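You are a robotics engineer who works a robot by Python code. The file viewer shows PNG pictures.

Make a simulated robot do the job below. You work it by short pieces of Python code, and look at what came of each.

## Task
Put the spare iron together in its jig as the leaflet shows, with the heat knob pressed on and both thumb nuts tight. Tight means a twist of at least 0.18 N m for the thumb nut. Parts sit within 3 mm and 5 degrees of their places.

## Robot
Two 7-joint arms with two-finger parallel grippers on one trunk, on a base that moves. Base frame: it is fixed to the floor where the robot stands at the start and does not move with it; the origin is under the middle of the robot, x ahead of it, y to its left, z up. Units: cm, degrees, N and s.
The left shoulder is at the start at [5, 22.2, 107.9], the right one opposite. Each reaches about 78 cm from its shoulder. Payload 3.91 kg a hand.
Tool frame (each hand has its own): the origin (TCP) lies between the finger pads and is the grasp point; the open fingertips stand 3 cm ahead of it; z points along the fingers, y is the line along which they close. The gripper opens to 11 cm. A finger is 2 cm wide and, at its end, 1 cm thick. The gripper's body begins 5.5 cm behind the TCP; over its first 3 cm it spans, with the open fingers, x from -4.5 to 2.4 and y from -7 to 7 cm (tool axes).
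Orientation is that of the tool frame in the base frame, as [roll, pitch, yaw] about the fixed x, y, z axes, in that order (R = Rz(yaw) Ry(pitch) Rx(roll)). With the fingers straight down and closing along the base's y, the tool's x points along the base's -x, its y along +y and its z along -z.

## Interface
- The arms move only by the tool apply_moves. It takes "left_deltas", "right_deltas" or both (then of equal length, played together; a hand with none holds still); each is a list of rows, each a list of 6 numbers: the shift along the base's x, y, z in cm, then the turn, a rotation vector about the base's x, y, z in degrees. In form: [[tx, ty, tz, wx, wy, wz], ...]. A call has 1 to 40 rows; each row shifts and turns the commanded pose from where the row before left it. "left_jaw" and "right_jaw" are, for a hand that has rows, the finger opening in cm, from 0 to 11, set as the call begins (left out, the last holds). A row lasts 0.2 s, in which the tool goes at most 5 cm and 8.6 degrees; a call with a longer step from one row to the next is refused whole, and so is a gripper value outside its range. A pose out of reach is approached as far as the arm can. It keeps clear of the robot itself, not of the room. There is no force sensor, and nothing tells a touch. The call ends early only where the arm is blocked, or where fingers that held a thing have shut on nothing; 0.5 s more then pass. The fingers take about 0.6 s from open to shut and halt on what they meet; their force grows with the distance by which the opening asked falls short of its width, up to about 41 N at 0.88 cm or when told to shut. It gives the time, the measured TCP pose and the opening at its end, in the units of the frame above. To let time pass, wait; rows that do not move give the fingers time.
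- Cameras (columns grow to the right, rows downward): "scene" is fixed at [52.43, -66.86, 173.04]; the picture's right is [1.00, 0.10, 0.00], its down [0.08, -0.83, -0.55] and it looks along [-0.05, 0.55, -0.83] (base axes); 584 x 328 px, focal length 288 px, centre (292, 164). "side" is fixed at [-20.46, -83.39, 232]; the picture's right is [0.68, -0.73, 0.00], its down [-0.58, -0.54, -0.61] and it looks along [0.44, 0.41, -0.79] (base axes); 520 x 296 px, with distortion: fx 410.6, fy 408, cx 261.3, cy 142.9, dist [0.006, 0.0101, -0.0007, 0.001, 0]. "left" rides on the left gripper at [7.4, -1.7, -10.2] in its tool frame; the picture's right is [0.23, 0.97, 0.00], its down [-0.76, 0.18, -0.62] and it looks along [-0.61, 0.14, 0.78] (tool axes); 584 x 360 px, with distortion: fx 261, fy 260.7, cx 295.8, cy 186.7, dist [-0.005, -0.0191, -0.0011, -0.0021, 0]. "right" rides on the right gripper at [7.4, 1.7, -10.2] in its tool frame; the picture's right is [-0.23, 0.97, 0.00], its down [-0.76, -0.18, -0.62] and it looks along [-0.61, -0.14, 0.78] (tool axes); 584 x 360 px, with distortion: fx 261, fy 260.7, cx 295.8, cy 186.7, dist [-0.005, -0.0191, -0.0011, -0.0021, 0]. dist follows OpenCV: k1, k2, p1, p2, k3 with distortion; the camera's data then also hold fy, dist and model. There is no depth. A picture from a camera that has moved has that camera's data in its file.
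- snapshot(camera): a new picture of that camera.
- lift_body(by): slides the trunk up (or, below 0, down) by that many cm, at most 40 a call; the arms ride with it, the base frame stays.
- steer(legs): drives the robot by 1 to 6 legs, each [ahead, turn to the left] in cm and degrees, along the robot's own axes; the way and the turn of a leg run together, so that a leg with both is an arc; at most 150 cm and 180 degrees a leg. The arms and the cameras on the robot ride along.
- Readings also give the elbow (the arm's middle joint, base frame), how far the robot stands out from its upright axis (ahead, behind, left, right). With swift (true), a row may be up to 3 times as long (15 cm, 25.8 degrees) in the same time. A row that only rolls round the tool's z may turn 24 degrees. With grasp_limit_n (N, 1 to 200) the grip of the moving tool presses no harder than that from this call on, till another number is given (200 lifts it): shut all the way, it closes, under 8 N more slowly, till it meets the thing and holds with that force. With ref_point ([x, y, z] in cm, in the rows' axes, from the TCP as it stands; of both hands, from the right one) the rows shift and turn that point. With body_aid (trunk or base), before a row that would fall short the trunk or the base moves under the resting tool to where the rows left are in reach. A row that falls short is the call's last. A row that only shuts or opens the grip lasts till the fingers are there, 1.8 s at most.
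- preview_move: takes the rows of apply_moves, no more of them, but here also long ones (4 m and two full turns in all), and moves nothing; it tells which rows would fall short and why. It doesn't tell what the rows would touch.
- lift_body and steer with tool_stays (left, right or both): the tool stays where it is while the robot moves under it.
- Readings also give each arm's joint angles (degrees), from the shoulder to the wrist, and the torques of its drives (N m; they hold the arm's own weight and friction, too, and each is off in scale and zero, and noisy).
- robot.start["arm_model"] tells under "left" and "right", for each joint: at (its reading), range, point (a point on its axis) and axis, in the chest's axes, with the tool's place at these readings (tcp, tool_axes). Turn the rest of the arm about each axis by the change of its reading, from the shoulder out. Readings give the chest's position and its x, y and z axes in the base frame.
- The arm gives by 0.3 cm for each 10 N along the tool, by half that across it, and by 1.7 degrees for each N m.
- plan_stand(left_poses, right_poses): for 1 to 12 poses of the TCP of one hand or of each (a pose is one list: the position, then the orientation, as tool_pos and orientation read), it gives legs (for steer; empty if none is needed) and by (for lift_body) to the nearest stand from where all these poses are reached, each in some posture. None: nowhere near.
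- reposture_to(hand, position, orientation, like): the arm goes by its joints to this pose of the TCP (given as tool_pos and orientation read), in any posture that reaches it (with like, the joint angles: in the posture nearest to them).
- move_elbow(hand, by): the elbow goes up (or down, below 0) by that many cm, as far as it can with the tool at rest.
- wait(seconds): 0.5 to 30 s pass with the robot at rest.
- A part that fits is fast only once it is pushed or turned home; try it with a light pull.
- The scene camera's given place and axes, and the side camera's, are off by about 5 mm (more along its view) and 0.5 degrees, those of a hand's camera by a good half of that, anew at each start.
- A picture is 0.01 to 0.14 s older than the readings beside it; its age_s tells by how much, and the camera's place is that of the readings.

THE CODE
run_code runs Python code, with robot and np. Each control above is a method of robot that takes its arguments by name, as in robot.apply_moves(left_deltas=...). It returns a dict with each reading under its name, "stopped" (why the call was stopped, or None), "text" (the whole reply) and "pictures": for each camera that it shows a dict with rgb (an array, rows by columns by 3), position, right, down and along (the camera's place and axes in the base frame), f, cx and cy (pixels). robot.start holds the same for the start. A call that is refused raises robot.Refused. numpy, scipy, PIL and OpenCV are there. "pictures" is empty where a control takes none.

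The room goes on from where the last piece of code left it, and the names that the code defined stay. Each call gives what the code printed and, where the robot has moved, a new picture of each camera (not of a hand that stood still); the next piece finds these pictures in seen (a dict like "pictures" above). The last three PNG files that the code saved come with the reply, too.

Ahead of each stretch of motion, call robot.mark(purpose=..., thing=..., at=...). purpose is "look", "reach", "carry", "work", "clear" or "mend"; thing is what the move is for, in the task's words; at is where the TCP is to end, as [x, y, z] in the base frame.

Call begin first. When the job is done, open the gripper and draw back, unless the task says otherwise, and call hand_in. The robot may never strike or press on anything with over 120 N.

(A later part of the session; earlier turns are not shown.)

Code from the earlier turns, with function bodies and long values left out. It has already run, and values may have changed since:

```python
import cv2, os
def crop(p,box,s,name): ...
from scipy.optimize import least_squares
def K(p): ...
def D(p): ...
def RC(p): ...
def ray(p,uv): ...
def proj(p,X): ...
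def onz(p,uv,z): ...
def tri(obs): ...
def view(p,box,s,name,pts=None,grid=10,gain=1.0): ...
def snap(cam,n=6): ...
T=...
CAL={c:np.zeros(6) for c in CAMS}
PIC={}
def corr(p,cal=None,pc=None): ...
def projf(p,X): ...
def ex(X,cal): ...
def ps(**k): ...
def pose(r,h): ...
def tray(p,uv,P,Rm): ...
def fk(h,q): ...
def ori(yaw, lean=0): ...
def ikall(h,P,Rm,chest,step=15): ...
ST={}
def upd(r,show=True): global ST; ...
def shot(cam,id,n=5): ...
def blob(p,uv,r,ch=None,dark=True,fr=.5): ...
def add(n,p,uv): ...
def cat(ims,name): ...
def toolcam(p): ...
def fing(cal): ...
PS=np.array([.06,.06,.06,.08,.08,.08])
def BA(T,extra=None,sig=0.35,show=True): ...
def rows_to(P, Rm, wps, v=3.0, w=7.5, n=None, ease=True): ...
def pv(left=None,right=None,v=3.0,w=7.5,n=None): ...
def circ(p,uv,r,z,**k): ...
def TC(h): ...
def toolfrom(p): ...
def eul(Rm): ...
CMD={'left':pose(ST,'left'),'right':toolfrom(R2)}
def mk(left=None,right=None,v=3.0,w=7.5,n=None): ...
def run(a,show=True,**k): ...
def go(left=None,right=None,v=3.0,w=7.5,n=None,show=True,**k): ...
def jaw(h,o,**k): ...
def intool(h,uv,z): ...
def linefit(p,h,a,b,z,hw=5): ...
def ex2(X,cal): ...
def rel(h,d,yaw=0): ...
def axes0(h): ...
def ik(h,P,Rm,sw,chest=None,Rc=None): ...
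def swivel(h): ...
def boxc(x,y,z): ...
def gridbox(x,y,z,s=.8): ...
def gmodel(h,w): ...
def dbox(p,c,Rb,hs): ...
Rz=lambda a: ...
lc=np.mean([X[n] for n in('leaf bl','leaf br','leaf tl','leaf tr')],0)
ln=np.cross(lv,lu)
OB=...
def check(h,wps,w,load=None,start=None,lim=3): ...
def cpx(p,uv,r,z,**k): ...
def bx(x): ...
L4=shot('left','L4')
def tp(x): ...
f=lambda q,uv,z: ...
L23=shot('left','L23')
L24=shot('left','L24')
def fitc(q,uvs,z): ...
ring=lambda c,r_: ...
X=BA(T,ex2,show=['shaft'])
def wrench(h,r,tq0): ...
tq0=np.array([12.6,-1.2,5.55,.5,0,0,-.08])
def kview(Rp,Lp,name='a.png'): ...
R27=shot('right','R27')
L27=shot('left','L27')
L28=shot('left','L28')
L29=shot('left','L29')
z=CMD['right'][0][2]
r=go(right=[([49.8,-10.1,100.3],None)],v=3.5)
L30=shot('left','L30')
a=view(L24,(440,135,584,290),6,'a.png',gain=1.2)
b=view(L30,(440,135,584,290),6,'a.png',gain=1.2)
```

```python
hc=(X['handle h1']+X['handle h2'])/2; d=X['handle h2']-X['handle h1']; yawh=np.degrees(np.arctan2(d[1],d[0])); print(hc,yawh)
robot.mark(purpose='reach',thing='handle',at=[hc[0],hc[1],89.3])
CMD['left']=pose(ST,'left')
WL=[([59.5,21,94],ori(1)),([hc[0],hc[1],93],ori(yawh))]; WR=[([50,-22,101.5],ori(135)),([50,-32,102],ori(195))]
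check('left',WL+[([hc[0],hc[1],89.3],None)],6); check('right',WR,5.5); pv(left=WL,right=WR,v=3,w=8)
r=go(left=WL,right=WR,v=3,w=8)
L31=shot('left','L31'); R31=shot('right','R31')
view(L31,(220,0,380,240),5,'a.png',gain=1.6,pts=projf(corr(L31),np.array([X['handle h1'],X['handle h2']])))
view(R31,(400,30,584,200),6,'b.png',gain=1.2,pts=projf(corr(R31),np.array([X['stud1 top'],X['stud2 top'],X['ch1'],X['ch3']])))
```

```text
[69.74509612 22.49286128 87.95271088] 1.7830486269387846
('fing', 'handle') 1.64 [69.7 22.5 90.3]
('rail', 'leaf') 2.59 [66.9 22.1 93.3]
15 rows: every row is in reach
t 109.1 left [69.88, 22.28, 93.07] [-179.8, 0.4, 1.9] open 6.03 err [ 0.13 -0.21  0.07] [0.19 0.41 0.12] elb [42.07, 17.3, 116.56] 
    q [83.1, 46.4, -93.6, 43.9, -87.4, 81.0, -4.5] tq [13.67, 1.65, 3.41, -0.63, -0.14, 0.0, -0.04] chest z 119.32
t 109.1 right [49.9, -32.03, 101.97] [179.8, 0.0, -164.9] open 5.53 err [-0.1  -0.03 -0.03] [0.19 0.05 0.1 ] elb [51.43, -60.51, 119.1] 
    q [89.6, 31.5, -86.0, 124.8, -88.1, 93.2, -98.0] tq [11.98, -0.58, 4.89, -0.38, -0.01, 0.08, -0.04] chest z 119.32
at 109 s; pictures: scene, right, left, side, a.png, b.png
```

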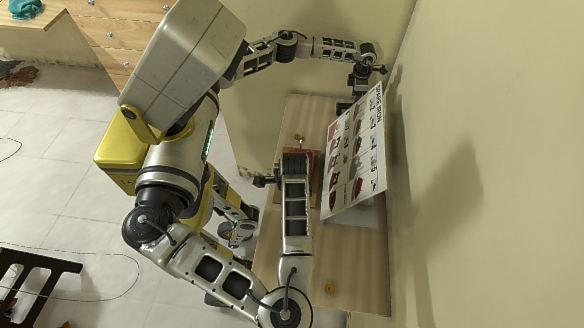

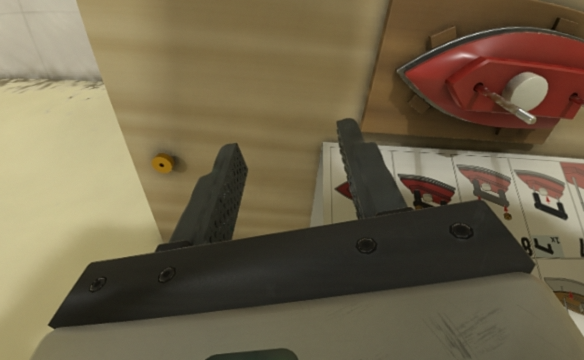

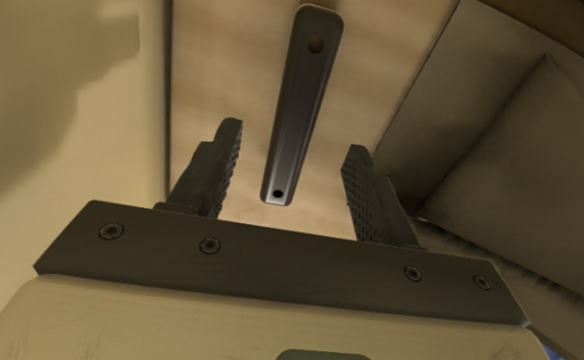

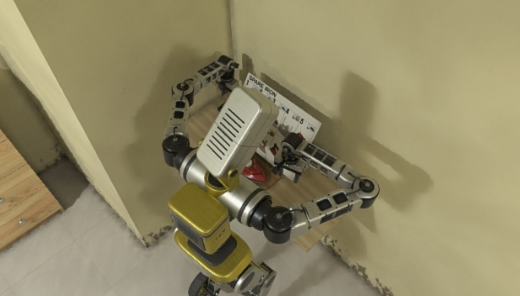

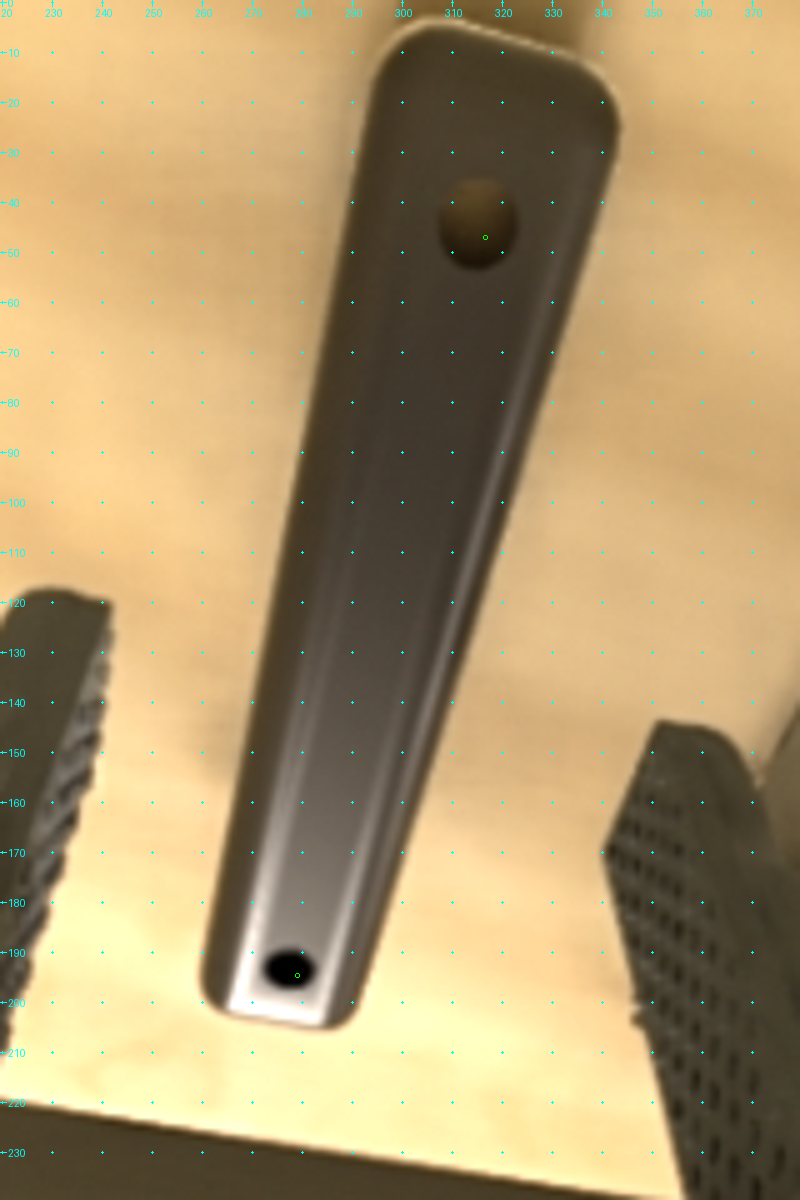

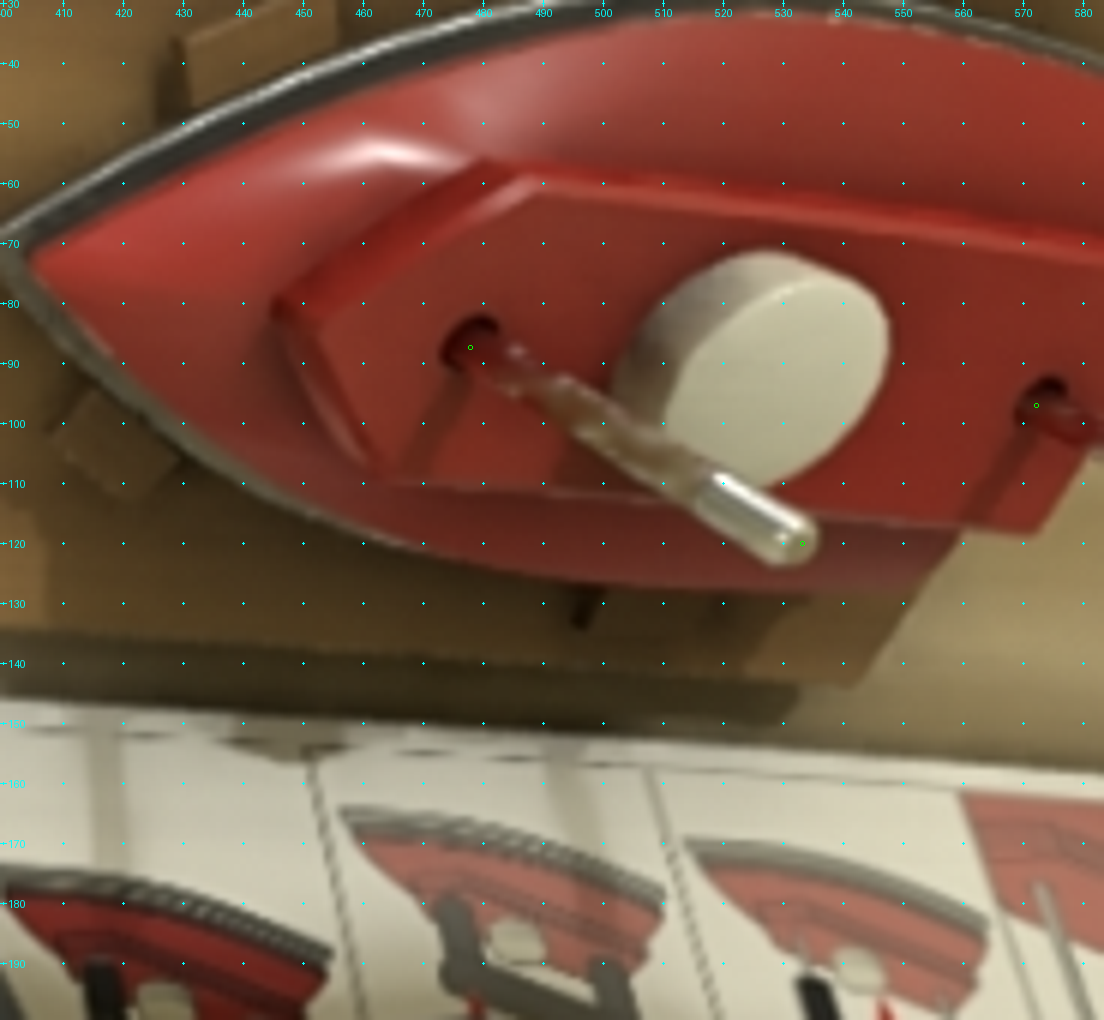

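```python
c,d,res=fitc(corr(L31),[(315.8,35),(307,44.5),(323.3,43.8),(314.5,53.7)],87.95); print(c,d); add('handle h2',L31,projf(corr(L31),c)[0]); add('handle h1',L31,cpx(L31,(277.3,193.3),7.5,87.95))
add('stud1 top',R31,(532.5,119.9)); add('nutR',R31,blob(R31,(161.5,164.7),4,ch=[1,0,0])); add('leaf br',R31,(323.3,141.3)); add('sole tip',R31,(395.3,70.3))
X=BA(T,ex2,show=['handle','stud1 top','nutR'])
q=corr(L31); print('overhangs',onz(q,(322,7),87.5)[0]-X['handle h2'][0],X['handle h1'][0]-onz(q,(274.5,204),87.8)[0], 'L4:',onz(corr(L4),(573,52),87.3)[0],onz(corr(L4),(85,88),87.3)[0])
hc=(X['handle h1']+X['handle h2'])/2; d=X['handle h2']-X['handle h1']; yawh=np.degrees(np.arctan2(d[1],d[0])); print(hc,yawh)
CMD['left']=toolfrom(L31); print(CMD['left'][0],eul(CMD['left'][1]))
r=go(left=[([hc[0],hc[1],89.15],ori(yawh))],v=1.6)
L32=shot('left','L32')
r=jaw('left',0)
L33=shot('left','L33')
pts=projf(corr(L32),np.array([X['handle h1'],X['handle h2']]))
a=view(L32,(220,0,380,240),4.5,'a.png',gain=1.8,pts=pts); b=view(L33,(220,0,380,240),4.5,'a.png',gain=1.8,pts=pts); cat([a,b],'a.png')
```

```text
[75.03863876 22.76023329 87.95      ] 0.8608658595017132
scene [ 0.28 -0.6   0.29  0.17  0.33 -0.27] [0.27 0.25 0.13 0.13 0.15 0.1 ]
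side [-0.26 -0.29 -0.31  0.41  0.15 -0.07] [0.41 0.46 0.28 0.14 0.13 0.09]
left [ 0.03 -0.01  0.06  0.1   0.24  0.08] [0.03 0.05 0.05 0.08 0.06 0.06]
right [ 0.26 -0.05 -0.04 -0.2   0.39  0.18] [0.03 0.04 0.05 0.07 0.06 0.06]
L19 [ 0.01  0.09  0.02 -0.02  0.    0.  ]
L20 [-0.11 -0.09  0.04 -0.01  0.01  0.03]
L11 [-0.03 -0.05 -0.01  0.02 -0.02  0.  ]
nutR [ 62.35 -48.72  83.35] +- [0.07 0.06 0.12] res [0.1, 0.3, 0.2, 0.2, 0.2, 0.2]
handle h1 [64.55 22.37 87.91] +- [0.03 0.03 0.08] res [0.3, 0.1, 0.1, 0.3, 0.3, 0.1, 0.1, 0.2]
stud1 top0 [ 49.74 -14.25  94.52] +- [0.03 0.04 0.09] res [0.5, 0.7, 0.2]
stud1 top [ 49.74 -14.23  94.9 ] +- [0.02 0.03 0.06] res [0.1, 0.2, 0.5, 0.0, 0.1, 0.2, 0.3, 0.3, 0.1]
handle h2 [75.  22.7 87.9] +- [0.04 0.04 0.08] res [0.2, 0.2, 0.1, 0.1]
overhangs 1.6349753293963545 1.2377112240452135 L4: 62.930555082850674 76.6432705904621
[69.77321404 22.53415295 87.90493104] 1.7718695676202545
[70.00195347 22.47107069 93.03469466] [-179.79    0.4     1.81]
t 110.3 left [69.65, 22.48, 89.09] [179.8, 0.0, 1.8] open 6.03 err [-0.12 -0.05 -0.06] [-0.2  -0.01  0.03] elb [42.12, 16.72, 114.81] 
    q [78.5, 45.3, -93.1, 41.5, -86.7, 76.5, -5.9] tq [13.41, 1.45, 3.5, -0.92, 0.01, 0.0, -0.08] chest z 119.32
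t 110.8 left [69.65, 22.47, 89.07] [179.8, 0.0, 1.8] open 2.59 err [-0.12 -0.06 -0.08] [-0.2  -0.01  0.03] elb [41.84, 16.86, 114.53] 
    q [78.5, 45.3, -93.1, 41.4, -86.7, 76.4, -5.9] tq [13.96, 2.06, 3.64, -0.55, 0.0, 0.14, -0.05] chest z 119.32
at 111 s; pictures: scene, left, side, a.png
```

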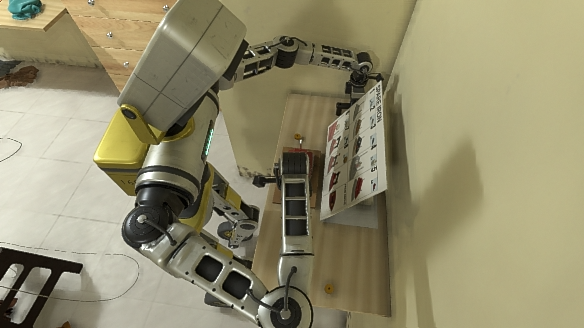

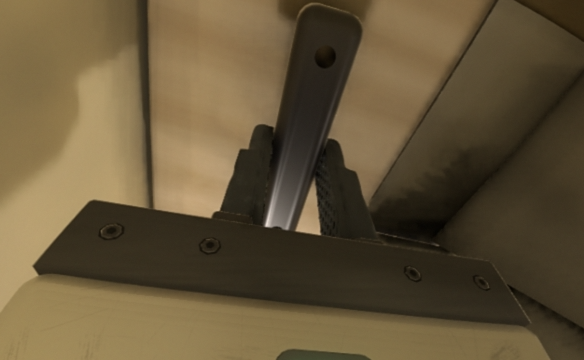

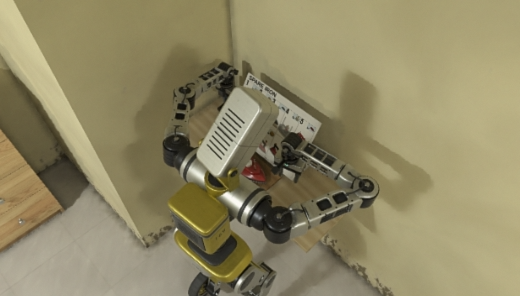

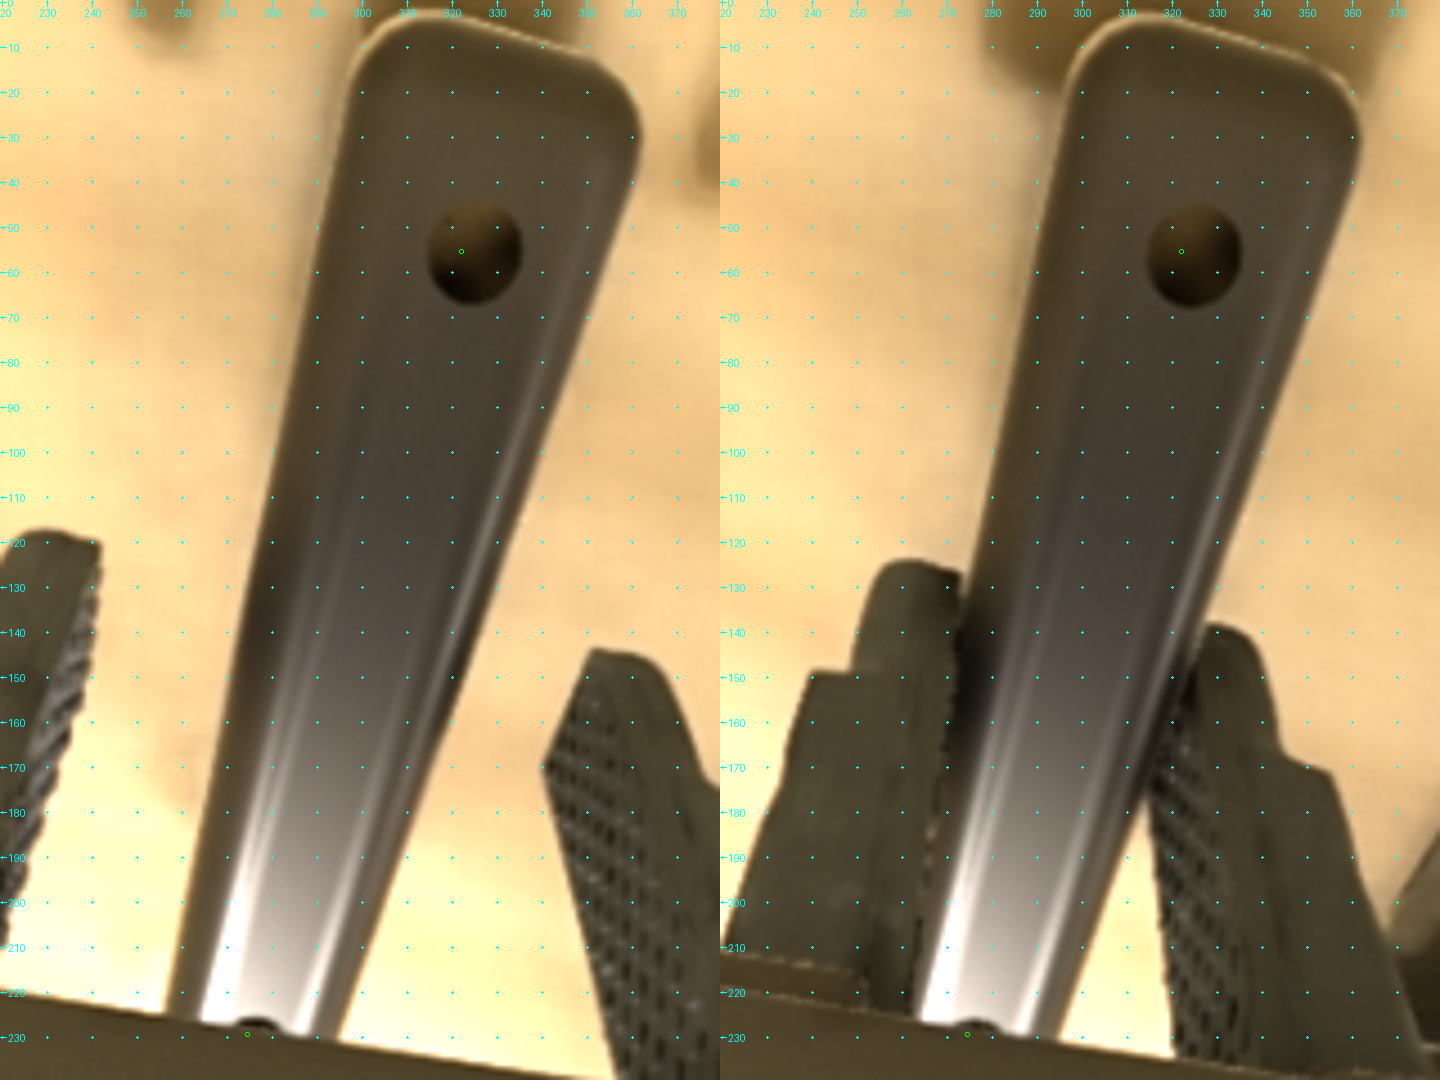

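```python
c,d,res=fitc(corr(L32),[(326,43.8),(314.4,56),(335.6,54.8),(324,67.4)],87.9); add('handle h2',L32,projf(corr(L32),c)[0])
robot.mark(purpose='carry',thing='handle',at=[49.93,-9.05,94.75])
OB.pop('handle')
W=[([69.3,22.5,92.5],ori(yawh)),([58.5,21.5,99],ori(0)),([53,10,103.5],ori(-38)),([50,-8.3,103.7],ori(-88)),([49.93,-9.05,102.6],ori(-92.05))]
load=gridbox((-6.9,6.9),(-1.3,1.3),(1.2,7.05))
check('left',W,2.6,load=load); pv(left=W,v=3,w=8)
r=go(left=W,v=3,w=8)
L34=shot('left','L34'); R34=shot('right','R34')
view(L34,(200,0,400,240),5,'a.png',gain=1.4,pts=projf(corr(L34),np.array([X['stud1 top'],X['stud2 top'],X['ch1'],X['ch3'],X['nutL']])))
view(R34,(460,60,584,200),7,'b.png',gain=1.4,pts=projf(corr(R31),np.r_[ring(X['stud1 top']+[0,0,.65],1.1),[X['stud1 top'],X['ch3']]]))
```

```text
('rail', 'leaf') 2.81 [69.7 22.5 89.5]
('load', 'table') 0.44 [69.7 22.5 89.5]
('load', 'stud2') 0.74 [ 49.9  -9.  102.6]
('load', 'stud1') 0.73 [ 49.9  -9.  102.6]
18 rows: every row is in reach
t 114.8 left [49.7, -9.06, 102.5] [-179.7, -0.4, -92.0] open 2.59 err [-0.23 -0.01 -0.1 ] [-0.41 -0.29  0.05] elb [40.75, 18.38, 121.05] 
    q [95.5, 49.6, -90.9, 129.5, -85.2, 90.0, -15.8] tq [9.86, 0.41, 5.3, -0.65, -0.09, 0.0, -0.07] chest z 119.25
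at 115 s; pictures: scene, left, side, a.png, b.png
```

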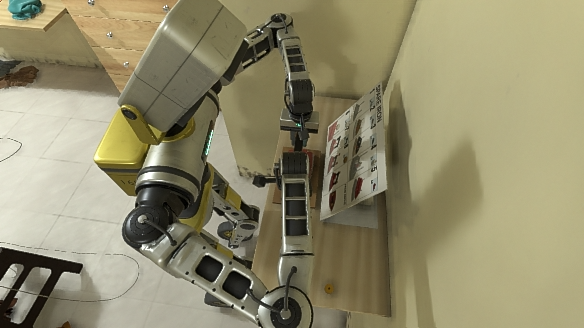

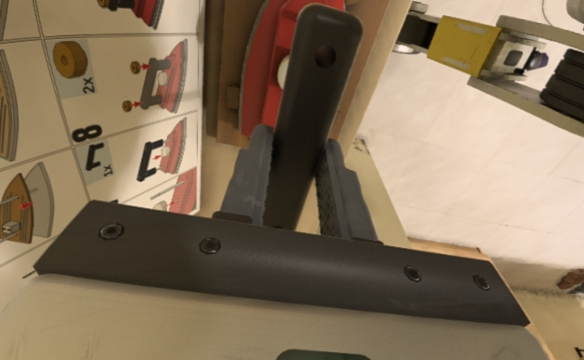

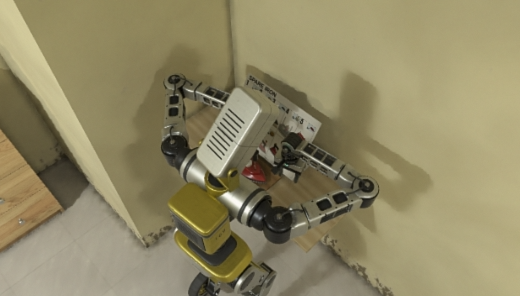

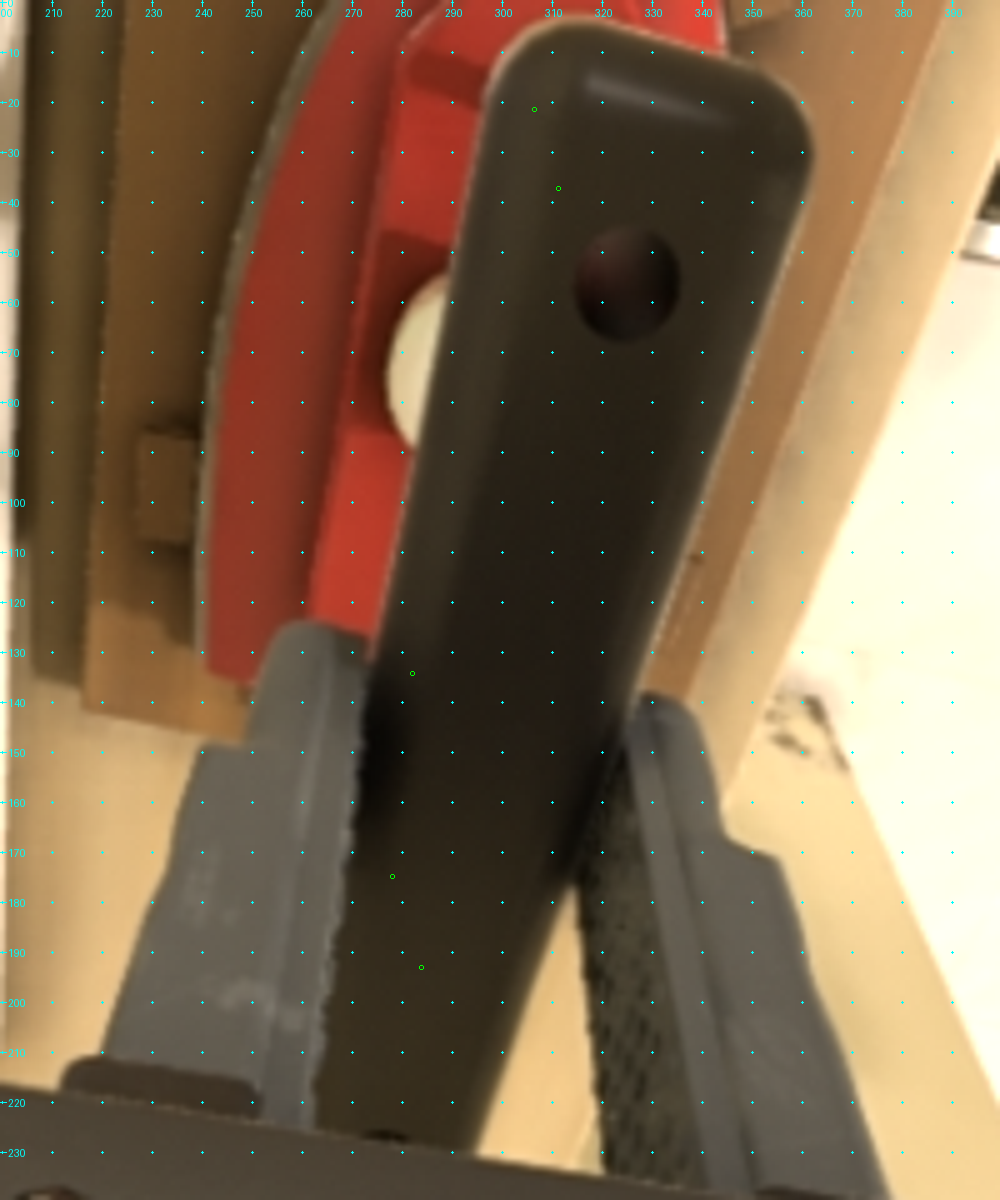

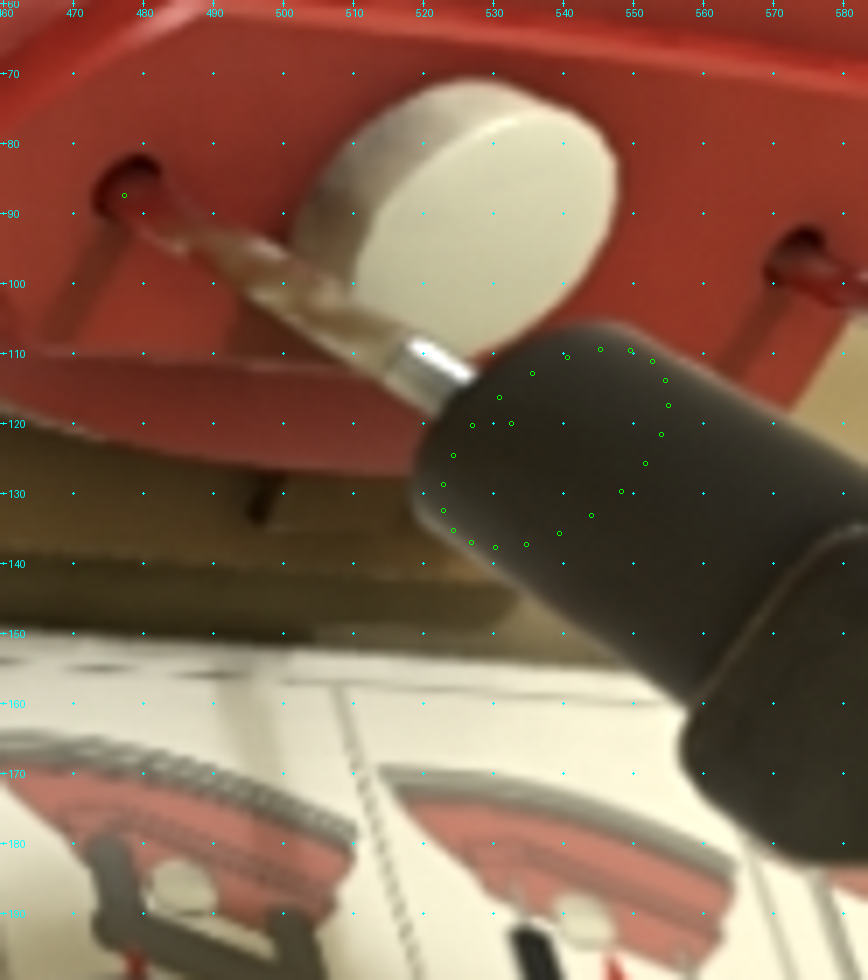

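```python
X=BA(T,ex2,show=['handle'])
def gray(p): return cv2.cvtColor(np.clip(p['rgb'],0,255).astype(np.uint8),cv2.COLOR_RGB2GRAY)
def norm(g):
    g=g.astype(np.float32); m=cv2.GaussianBlur(g,(0,0),6); return np.clip(128+200*(g-m)/(m+10),0,255).astype(np.uint8)
def onleaf(q,uv):
    o,d=ray(q,uv); return o+d*((lc-o)@ln)/(d@ln)
def relocal(pref,p,mask,extra=()):
    q=corr(pref); g0,g1=norm(gray(pref)),norm(gray(p))
    c=cv2.goodFeaturesToTrack(g0,80,.05,6,mask=mask)[:,0]; Xw=np.array([onleaf(q,u) for u in c])
    if len(extra): c=np.r_[c,[u for u,z in extra]]; Xw=np.r_[Xw,[onz(q,u,z) for u,z in extra]]
    g=projf(corr(p,CAL,np.zeros(6)),Xw)
    n,st,er=cv2.calcOpticalFlowPyrLK(g0,g1,c.astype(np.float32).reshape(-1,1,2),g.astype(np.float32).reshape(-1,1,2),winSize=(11,11),maxLevel=1,flags=cv2.OPTFLOW_USE_INITIAL_FLOW)
    n=n[:,0]; ok=(st[:,0]==1)&(np.linalg.norm(n-g,axis=1)<6)
    s=least_squares(lambda e:np.r_[((projf(corr(p,CAL,e),Xw[ok])-n[ok])/.5).ravel(),e/PS],np.zeros(6),loss='soft_l1')
    PIC[p['id']]=s.x; print('reloc',ok.sum(),s.x.round(2),'med res',np.median(np.abs(s.fun[:-6]))*.5)
m=np.zeros((360,584),np.uint8); m[8:190,20:190]=255; m[135:,150:]=0
relocal(L23,L34,m,[((237.5,145.5),85.1),((226,93),83.8)])
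P32,R32_=toolfrom(L32); hf=R32_.T@(X['handle h2']-P32); hr=R32_.T@(X['handle h1']-P32); dn=R32_.T@np.array([0,0,-5.85]); print(hf,hr,dn)
HF=intool('left',(324.8,56.6),hf[2]); sh=HF-hf; HR=hr+sh; print(HF)
Pa,Ra=toolfrom(L34); print(Pa,eul(Ra))
for nm,v in (('as picked',dn),('square',np.array([dn[0],0,5.85]))):
    print(nm,'front',(X['stud1 top']-(Pa+Ra@(HF+v))).round(2),'rear',(X['stud2 top']-(Pa+Ra@(HR+v))).round(2),'axis',(Ra@v).round(2))
fb=Pa+Ra@(HF+dn)
view(R34,(500,90,584,180),10,'b.png',gain=1.6,pts=projf(corr(R31),np.r_[ring(fb,1.2),ring(fb+[0,0,2.5],1.2)]))
```

```text
scene [ 0.28 -0.6   0.29  0.17  0.33 -0.26] [0.27 0.25 0.13 0.13 0.15 0.1 ]
side [-0.26 -0.29 -0.3   0.41  0.16 -0.07] [0.41 0.46 0.28 0.14 0.13 0.09]
left [ 0.02 -0.01  0.05  0.1   0.24  0.09] [0.03 0.05 0.05 0.08 0.06 0.06]
right [ 0.27 -0.04 -0.04 -0.21  0.39  0.18] [0.03 0.04 0.05 0.07 0.06 0.06]
L20 [-0.1  -0.09  0.04 -0.01  0.01  0.03]
L32 [-0.08 -0.01  0.    0.   -0.02 -0.01]
L11 [-0.02 -0.05 -0.01  0.02 -0.02  0.  ]
handle h1 [64.56 22.36 87.92] +- [0.03 0.03 0.08] res [0.2, 0.1, 0.1, 0.3, 0.3, 0.0, 0.1, 0.2]
handle h2 [75.   22.67 87.92] +- [0.04 0.03 0.08] res [0.2, 0.2, 0.1, 0.1, 0.1]
reloc 49 [ 0.02  0.14  0.02 -0.03  0.06 -0.04] med res 0.11807980036078902
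[5.32474225 0.01863248 1.21322531] [-5.11879096 -0.01306301  1.21081157] [-2.60121312e-03 -1.89450336e-02  5.84996875e+00]
[5.29863774 0.02245227 1.21322531]
[ 49.7054383   -9.08336143 102.52482412] [-179.83   -0.29  -91.79]
as picked front [ 0.18  0.18 -0.59] rear [ 0.2   0.12 -0.55] axis [ 0.04 -0.03 -5.85]
square front [ 0.2   0.18 -0.59] rear [ 0.22  0.12 -0.55] axis [ 0.02 -0.03 -5.85]
at 115 s; pictures: b.png
```

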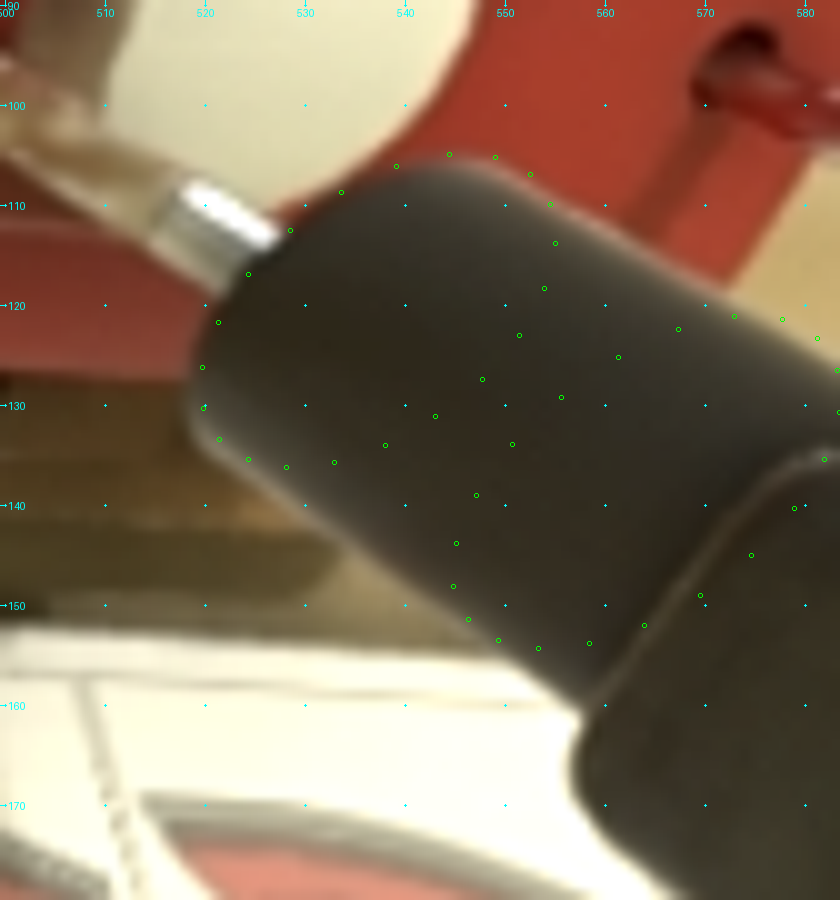

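```python
tqL=np.array([10,.3,5.15,-.3,-.05,.05,-.06])
r=go(left=[rel('left',[.16,.17,-.15]),rel('left',[.16,.17,-1.15])],v=.3); print(wrench('left',r,tqL))
L35=shot('left','L35'); R35=shot('right','R35')
relocal(L23,L35,m); Pa,Ra=toolfrom(L35); print('front',(X['stud1 top']-(Pa+Ra@(HF+dn))).round(2),'rear',(X['stud2 top']-(Pa+Ra@(HR+dn))).round(2))
fb=X['stud1 top']-[0,0,.55]
view(R35,(490,80,584,180),9,'b.png',gain=1.6,pts=projf(corr(R31),np.r_[ring(fb,1.2),ring(fb+[0,0,2.5],1.2)]))
```

```text
t 116.3 left [49.82, -8.96, 101.4] [-179.7, -0.2, -91.7] open 2.59 err [-0.27 -0.08 -0.05] [-0.21 -0.29  0.35] elb [40.66, 18.38, 120.76] 
    q [94.1, 50.0, -91.7, 129.2, -87.2, 89.1, -16.4] tq [9.64, -0.26, 4.97, -0.97, -0.12, 0.03, -0.11] chest z 119.25
[-2.37  1.39  1.08 -0.24 -0.37  0.05]
reloc 47 [ 0.01 -0.01 -0.04 -0.02 -0.04  0.04] med res 0.06911525745051961
front [-0.02 -0.01  0.42] rear [-0.01 -0.08  0.47]
at 116 s; pictures: scene, left, side, b.png
```

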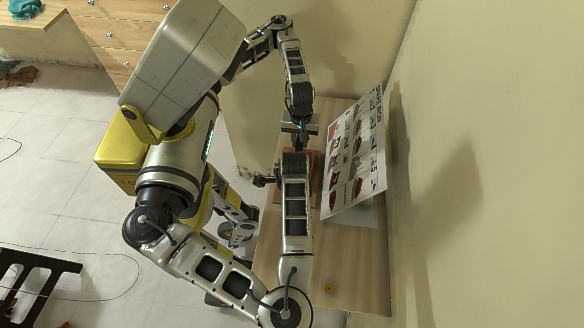

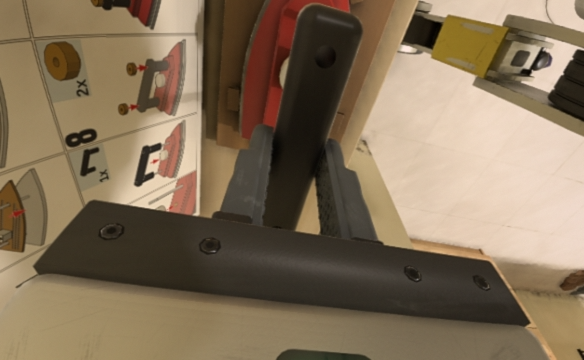

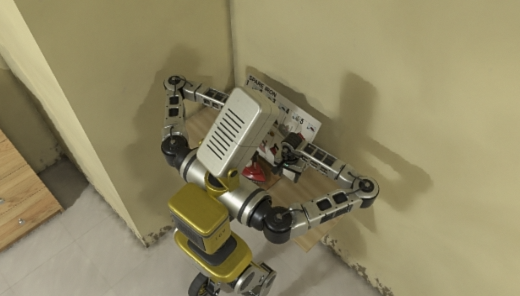

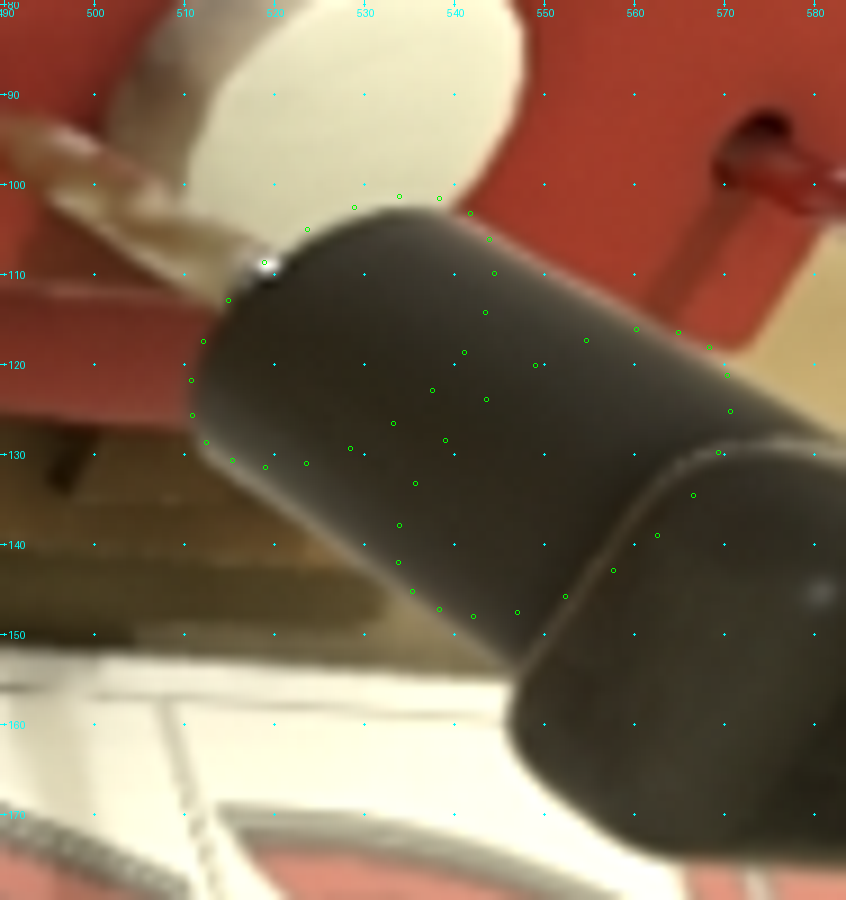

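```python
r=go(left=[rel('left',[-.02,-.02,-1.2])],v=.6); f=wrench('left',r,tqL); print(f)
if f[2]<6:
    r=go(left=[rel('left',[0,-.02,-5.5])],v=1.1); f=wrench('left',r,tqL); print(f)
L36=shot('left','L36'); R36=shot('right','R36')
a=view(L36,(220,0,380,240),4,'b.png',gain=1.4); b=view(R36,(440,40,584,180),6,'b.png',gain=1.4,pts=projf(corr(R31),ring(np.r_[X['stud1 top'][:2],87.68],1.2))); cat([a,b],'b.png')
```

```text
t 117.4 left [49.84, -8.94, 100.21] [-179.7, -0.2, -91.7] open 2.59 err [-0.23 -0.04 -0.04] [-0.21 -0.29  0.35] elb [40.45, 18.82, 120.03] 
    q [92.6, 50.2, -92.8, 129.4, -89.3, 88.0, -16.3] tq [9.55, -0.56, 5.09, -0.79, -0.15, -0.02, 0.0] chest z 119.25
[-1.74  2.44  1.19 -0.39 -0.21 -0.06]
t 119.1 left [49.71, -8.9, 94.73] [-179.7, -0.1, -91.7] open 2.59 err [-0.36  0.02 -0.02] [-0.11 -0.3   0.35] elb [40.98, 18.58, 117.36] 
    q [85.6, 49.5, -97.3, 128.3, -99.0, 83.3, -16.0] tq [9.77, -0.02, 4.16, 0.32, -0.11, 0.13, -0.03] chest z 119.25
[ 2.12  0.35  2.51 -0.17  0.44 -0.03]
at 119 s; pictures: scene, left, side, b.png
```

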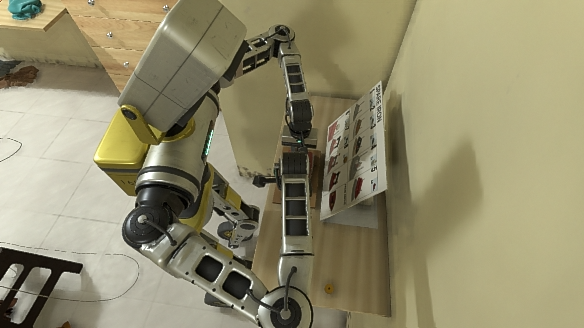

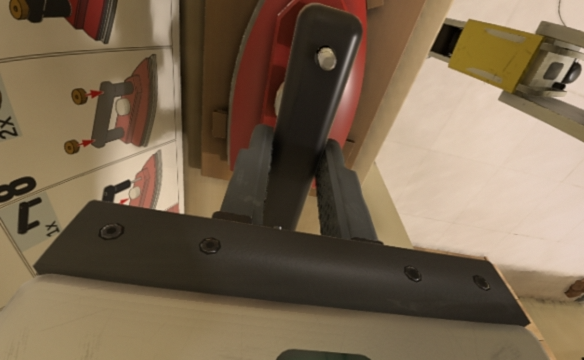

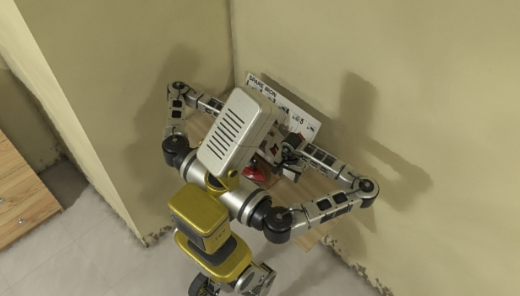

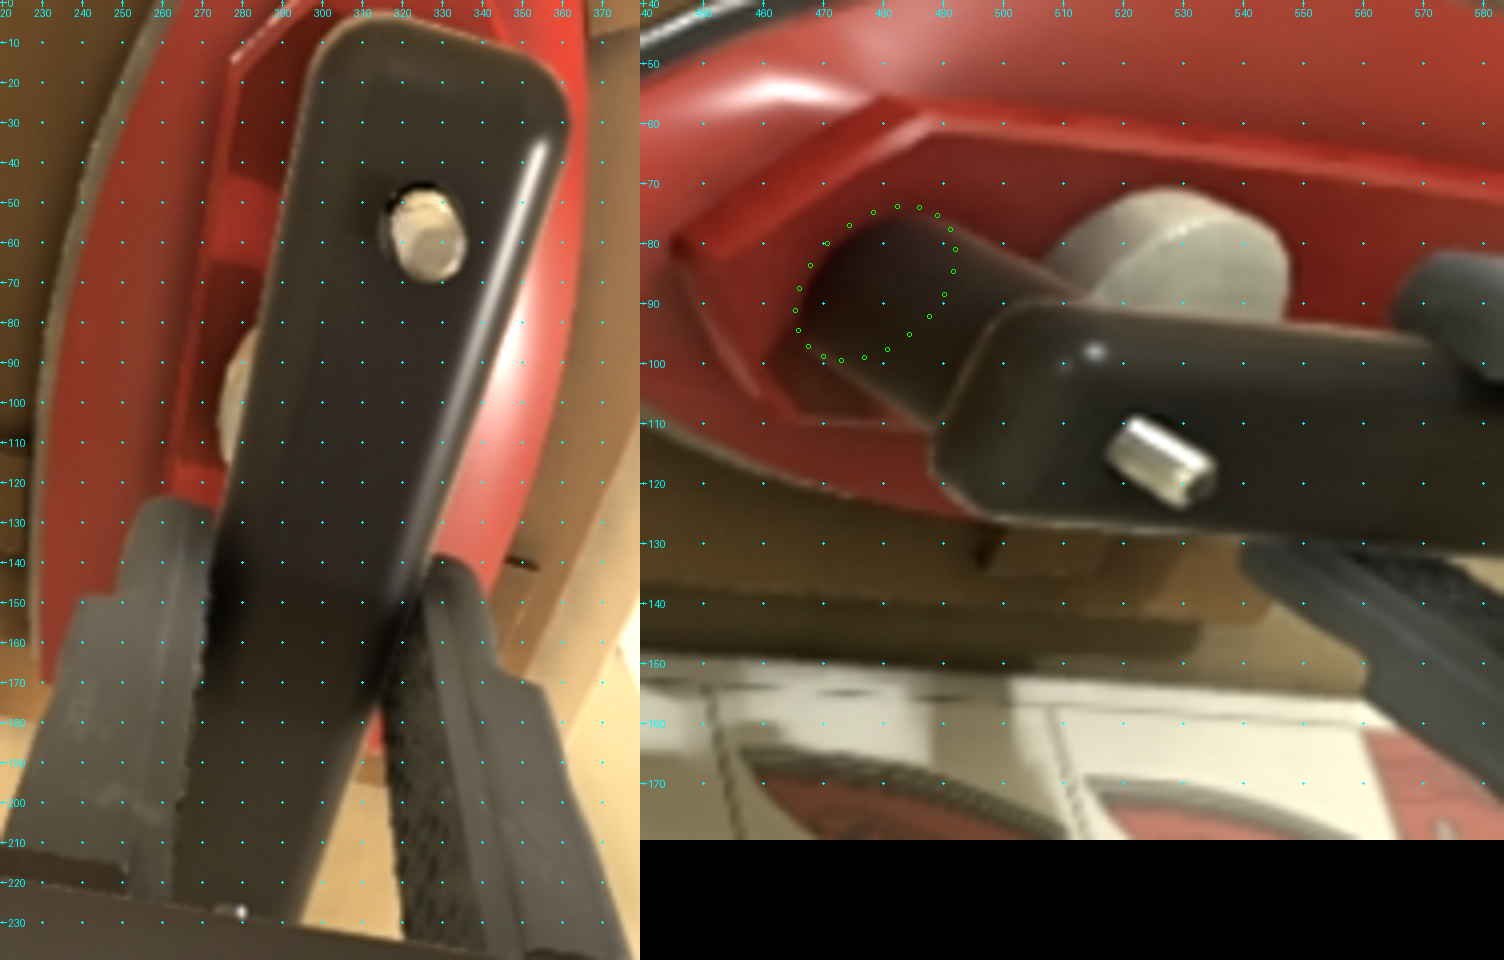

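```python
r=go(left=[rel('left',[0,0,-.2])],v=.5); print(wrench('left',r,tqL))
robot.mark(purpose='clear',thing='handle',at=[50,-8.9,100.3])
r=jaw('left',5.5)
r=go(left=[([50,-8.9,100],None)],v=3)
L37=shot('left','L37'); R37=shot('right','R37')
robot.mark(purpose='reach',thing='thumb nut',at=[48.12,7.35,85.4])
WL=[([48.8,4,100],ori(-45)),([48.2,7.5,95],ori(-20)),([48.12,7.35,89],ori(0))]; WR=[([58,-45,97],ori(180)),([62.35,-48.72,89],ori(175))]
OB['iron']=lambda p:dbox(p,np.array([49.93,-9.05,88]),Rz(88),np.array([6.9,1.35,5.55]))
check('left',WL+[([48.12,7.35,85.4],None)],5.5); check('right',WR+[([62.35,-48.72,85.4],None)],5.5); pv(left=WL,right=WR,v=3,w=8)
r=go(left=WL,right=WR,v=3,w=8)
L38=shot('left','L38'); R38=shot('right','R38')
a=view(L38,(255,85,335,165),10,'a.png',gain=1.3,pts=projf(corr(L38),X['nutL'])); b=view(R38,(250,85,330,165),10,'a.png',gain=1.5,pts=projf(corr(R38),X['nutR'])); cat([a,b],'a.png')
a=view(L37,(220,0,380,240),4,'b.png',gain=1.4,pts=projf(corr(L37),np.array([X['stud1 top'],X['stud2 top']]))); b=view(R37,(440,40,584,180),6,'b.png',gain=1.4,pts=projf(corr(R31),np.r_[ring(np.r_[X['stud1 top'][:2],87.68],1.2),[X['stud1 top']]])); cat([a,b],'b.png')
```

```text
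t 119.6 left [49.71, -8.92, 94.72] [-179.8, 0.0, -91.8] open 2.59 err [-0.36  0.    0.17] [-0.01 -0.2   0.25] elb [40.89, 18.27, 117.15] 
    q [85.6, 49.4, -97.3, 128.2, -99.0, 83.4, -16.0] tq [8.85, -0.05, 3.85, -0.19, -0.04, 0.0, -0.02] chest z 119.26
[ 0.81  0.89  4.8  -0.12  0.15 -0.04]
t 120.2 left [49.92, -8.89, 94.43] [-179.9, 0.0, -91.8] open 5.51 err [-0.15  0.03 -0.12] [-0.   -0.1   0.25] elb [40.71, 18.1, 117.53] 
    q [85.3, 49.3, -97.6, 128.0, -99.4, 83.1, -16.0] tq [9.49, 0.58, 4.88, 0.54, -0.11, 0.01, -0.03] chest z 119.24
t 121.3 left [49.7, -8.93, 99.84] [-179.8, -0.1, -91.8] open 5.51 err [-0.3  -0.03 -0.16] [-0.11 -0.2   0.25] elb [40.45, 18.66, 120.0] 
    q [93.5, 50.0, -93.8, 129.7, -89.1, 87.6, -15.9] tq [9.53, -0.33, 4.85, -0.93, -0.04, 0.15, -0.14] chest z 118.79
('fing', 'stud2') 2.84 [ 49.7  -5.2 100. ]
('fing', 'table') 0.4 [48.1  7.4 85.4]
('fing', 'table') 0.4 [ 62.4 -48.7  85.4]
13 rows: every row is in reach
t 124.4 left [48.05, 7.3, 88.97] [-179.9, -0.1, -0.3] open 5.51 err [-0.07 -0.05 -0.03] [ 0.1 -0.1 -0.3] elb [26.98, 24.85, 116.96] 
    q [76.7, 78.9, -100.1, 124.2, -105.7, 72.4, 44.1] tq [7.35, 2.13, 4.79, 0.93, -0.02, 0.1, -0.07] chest z 119.18
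t 124.4 right [62.08, -48.76, 89.06] [180.0, 0.0, 174.9] open 5.53 err [-0.27 -0.04  0.06] [-0.   0.  -0.1] elb [44.35, -70.44, 114.52] 
    q [76.0, 54.4, -93.0, 103.5, -101.5, 77.9, -120.7] tq [11.85, 1.47, 5.28, 0.83, -0.02, -0.03, -0.13] chest z 119.18
at 124 s; pictures: scene, right, left, side, a.png, b.png
```

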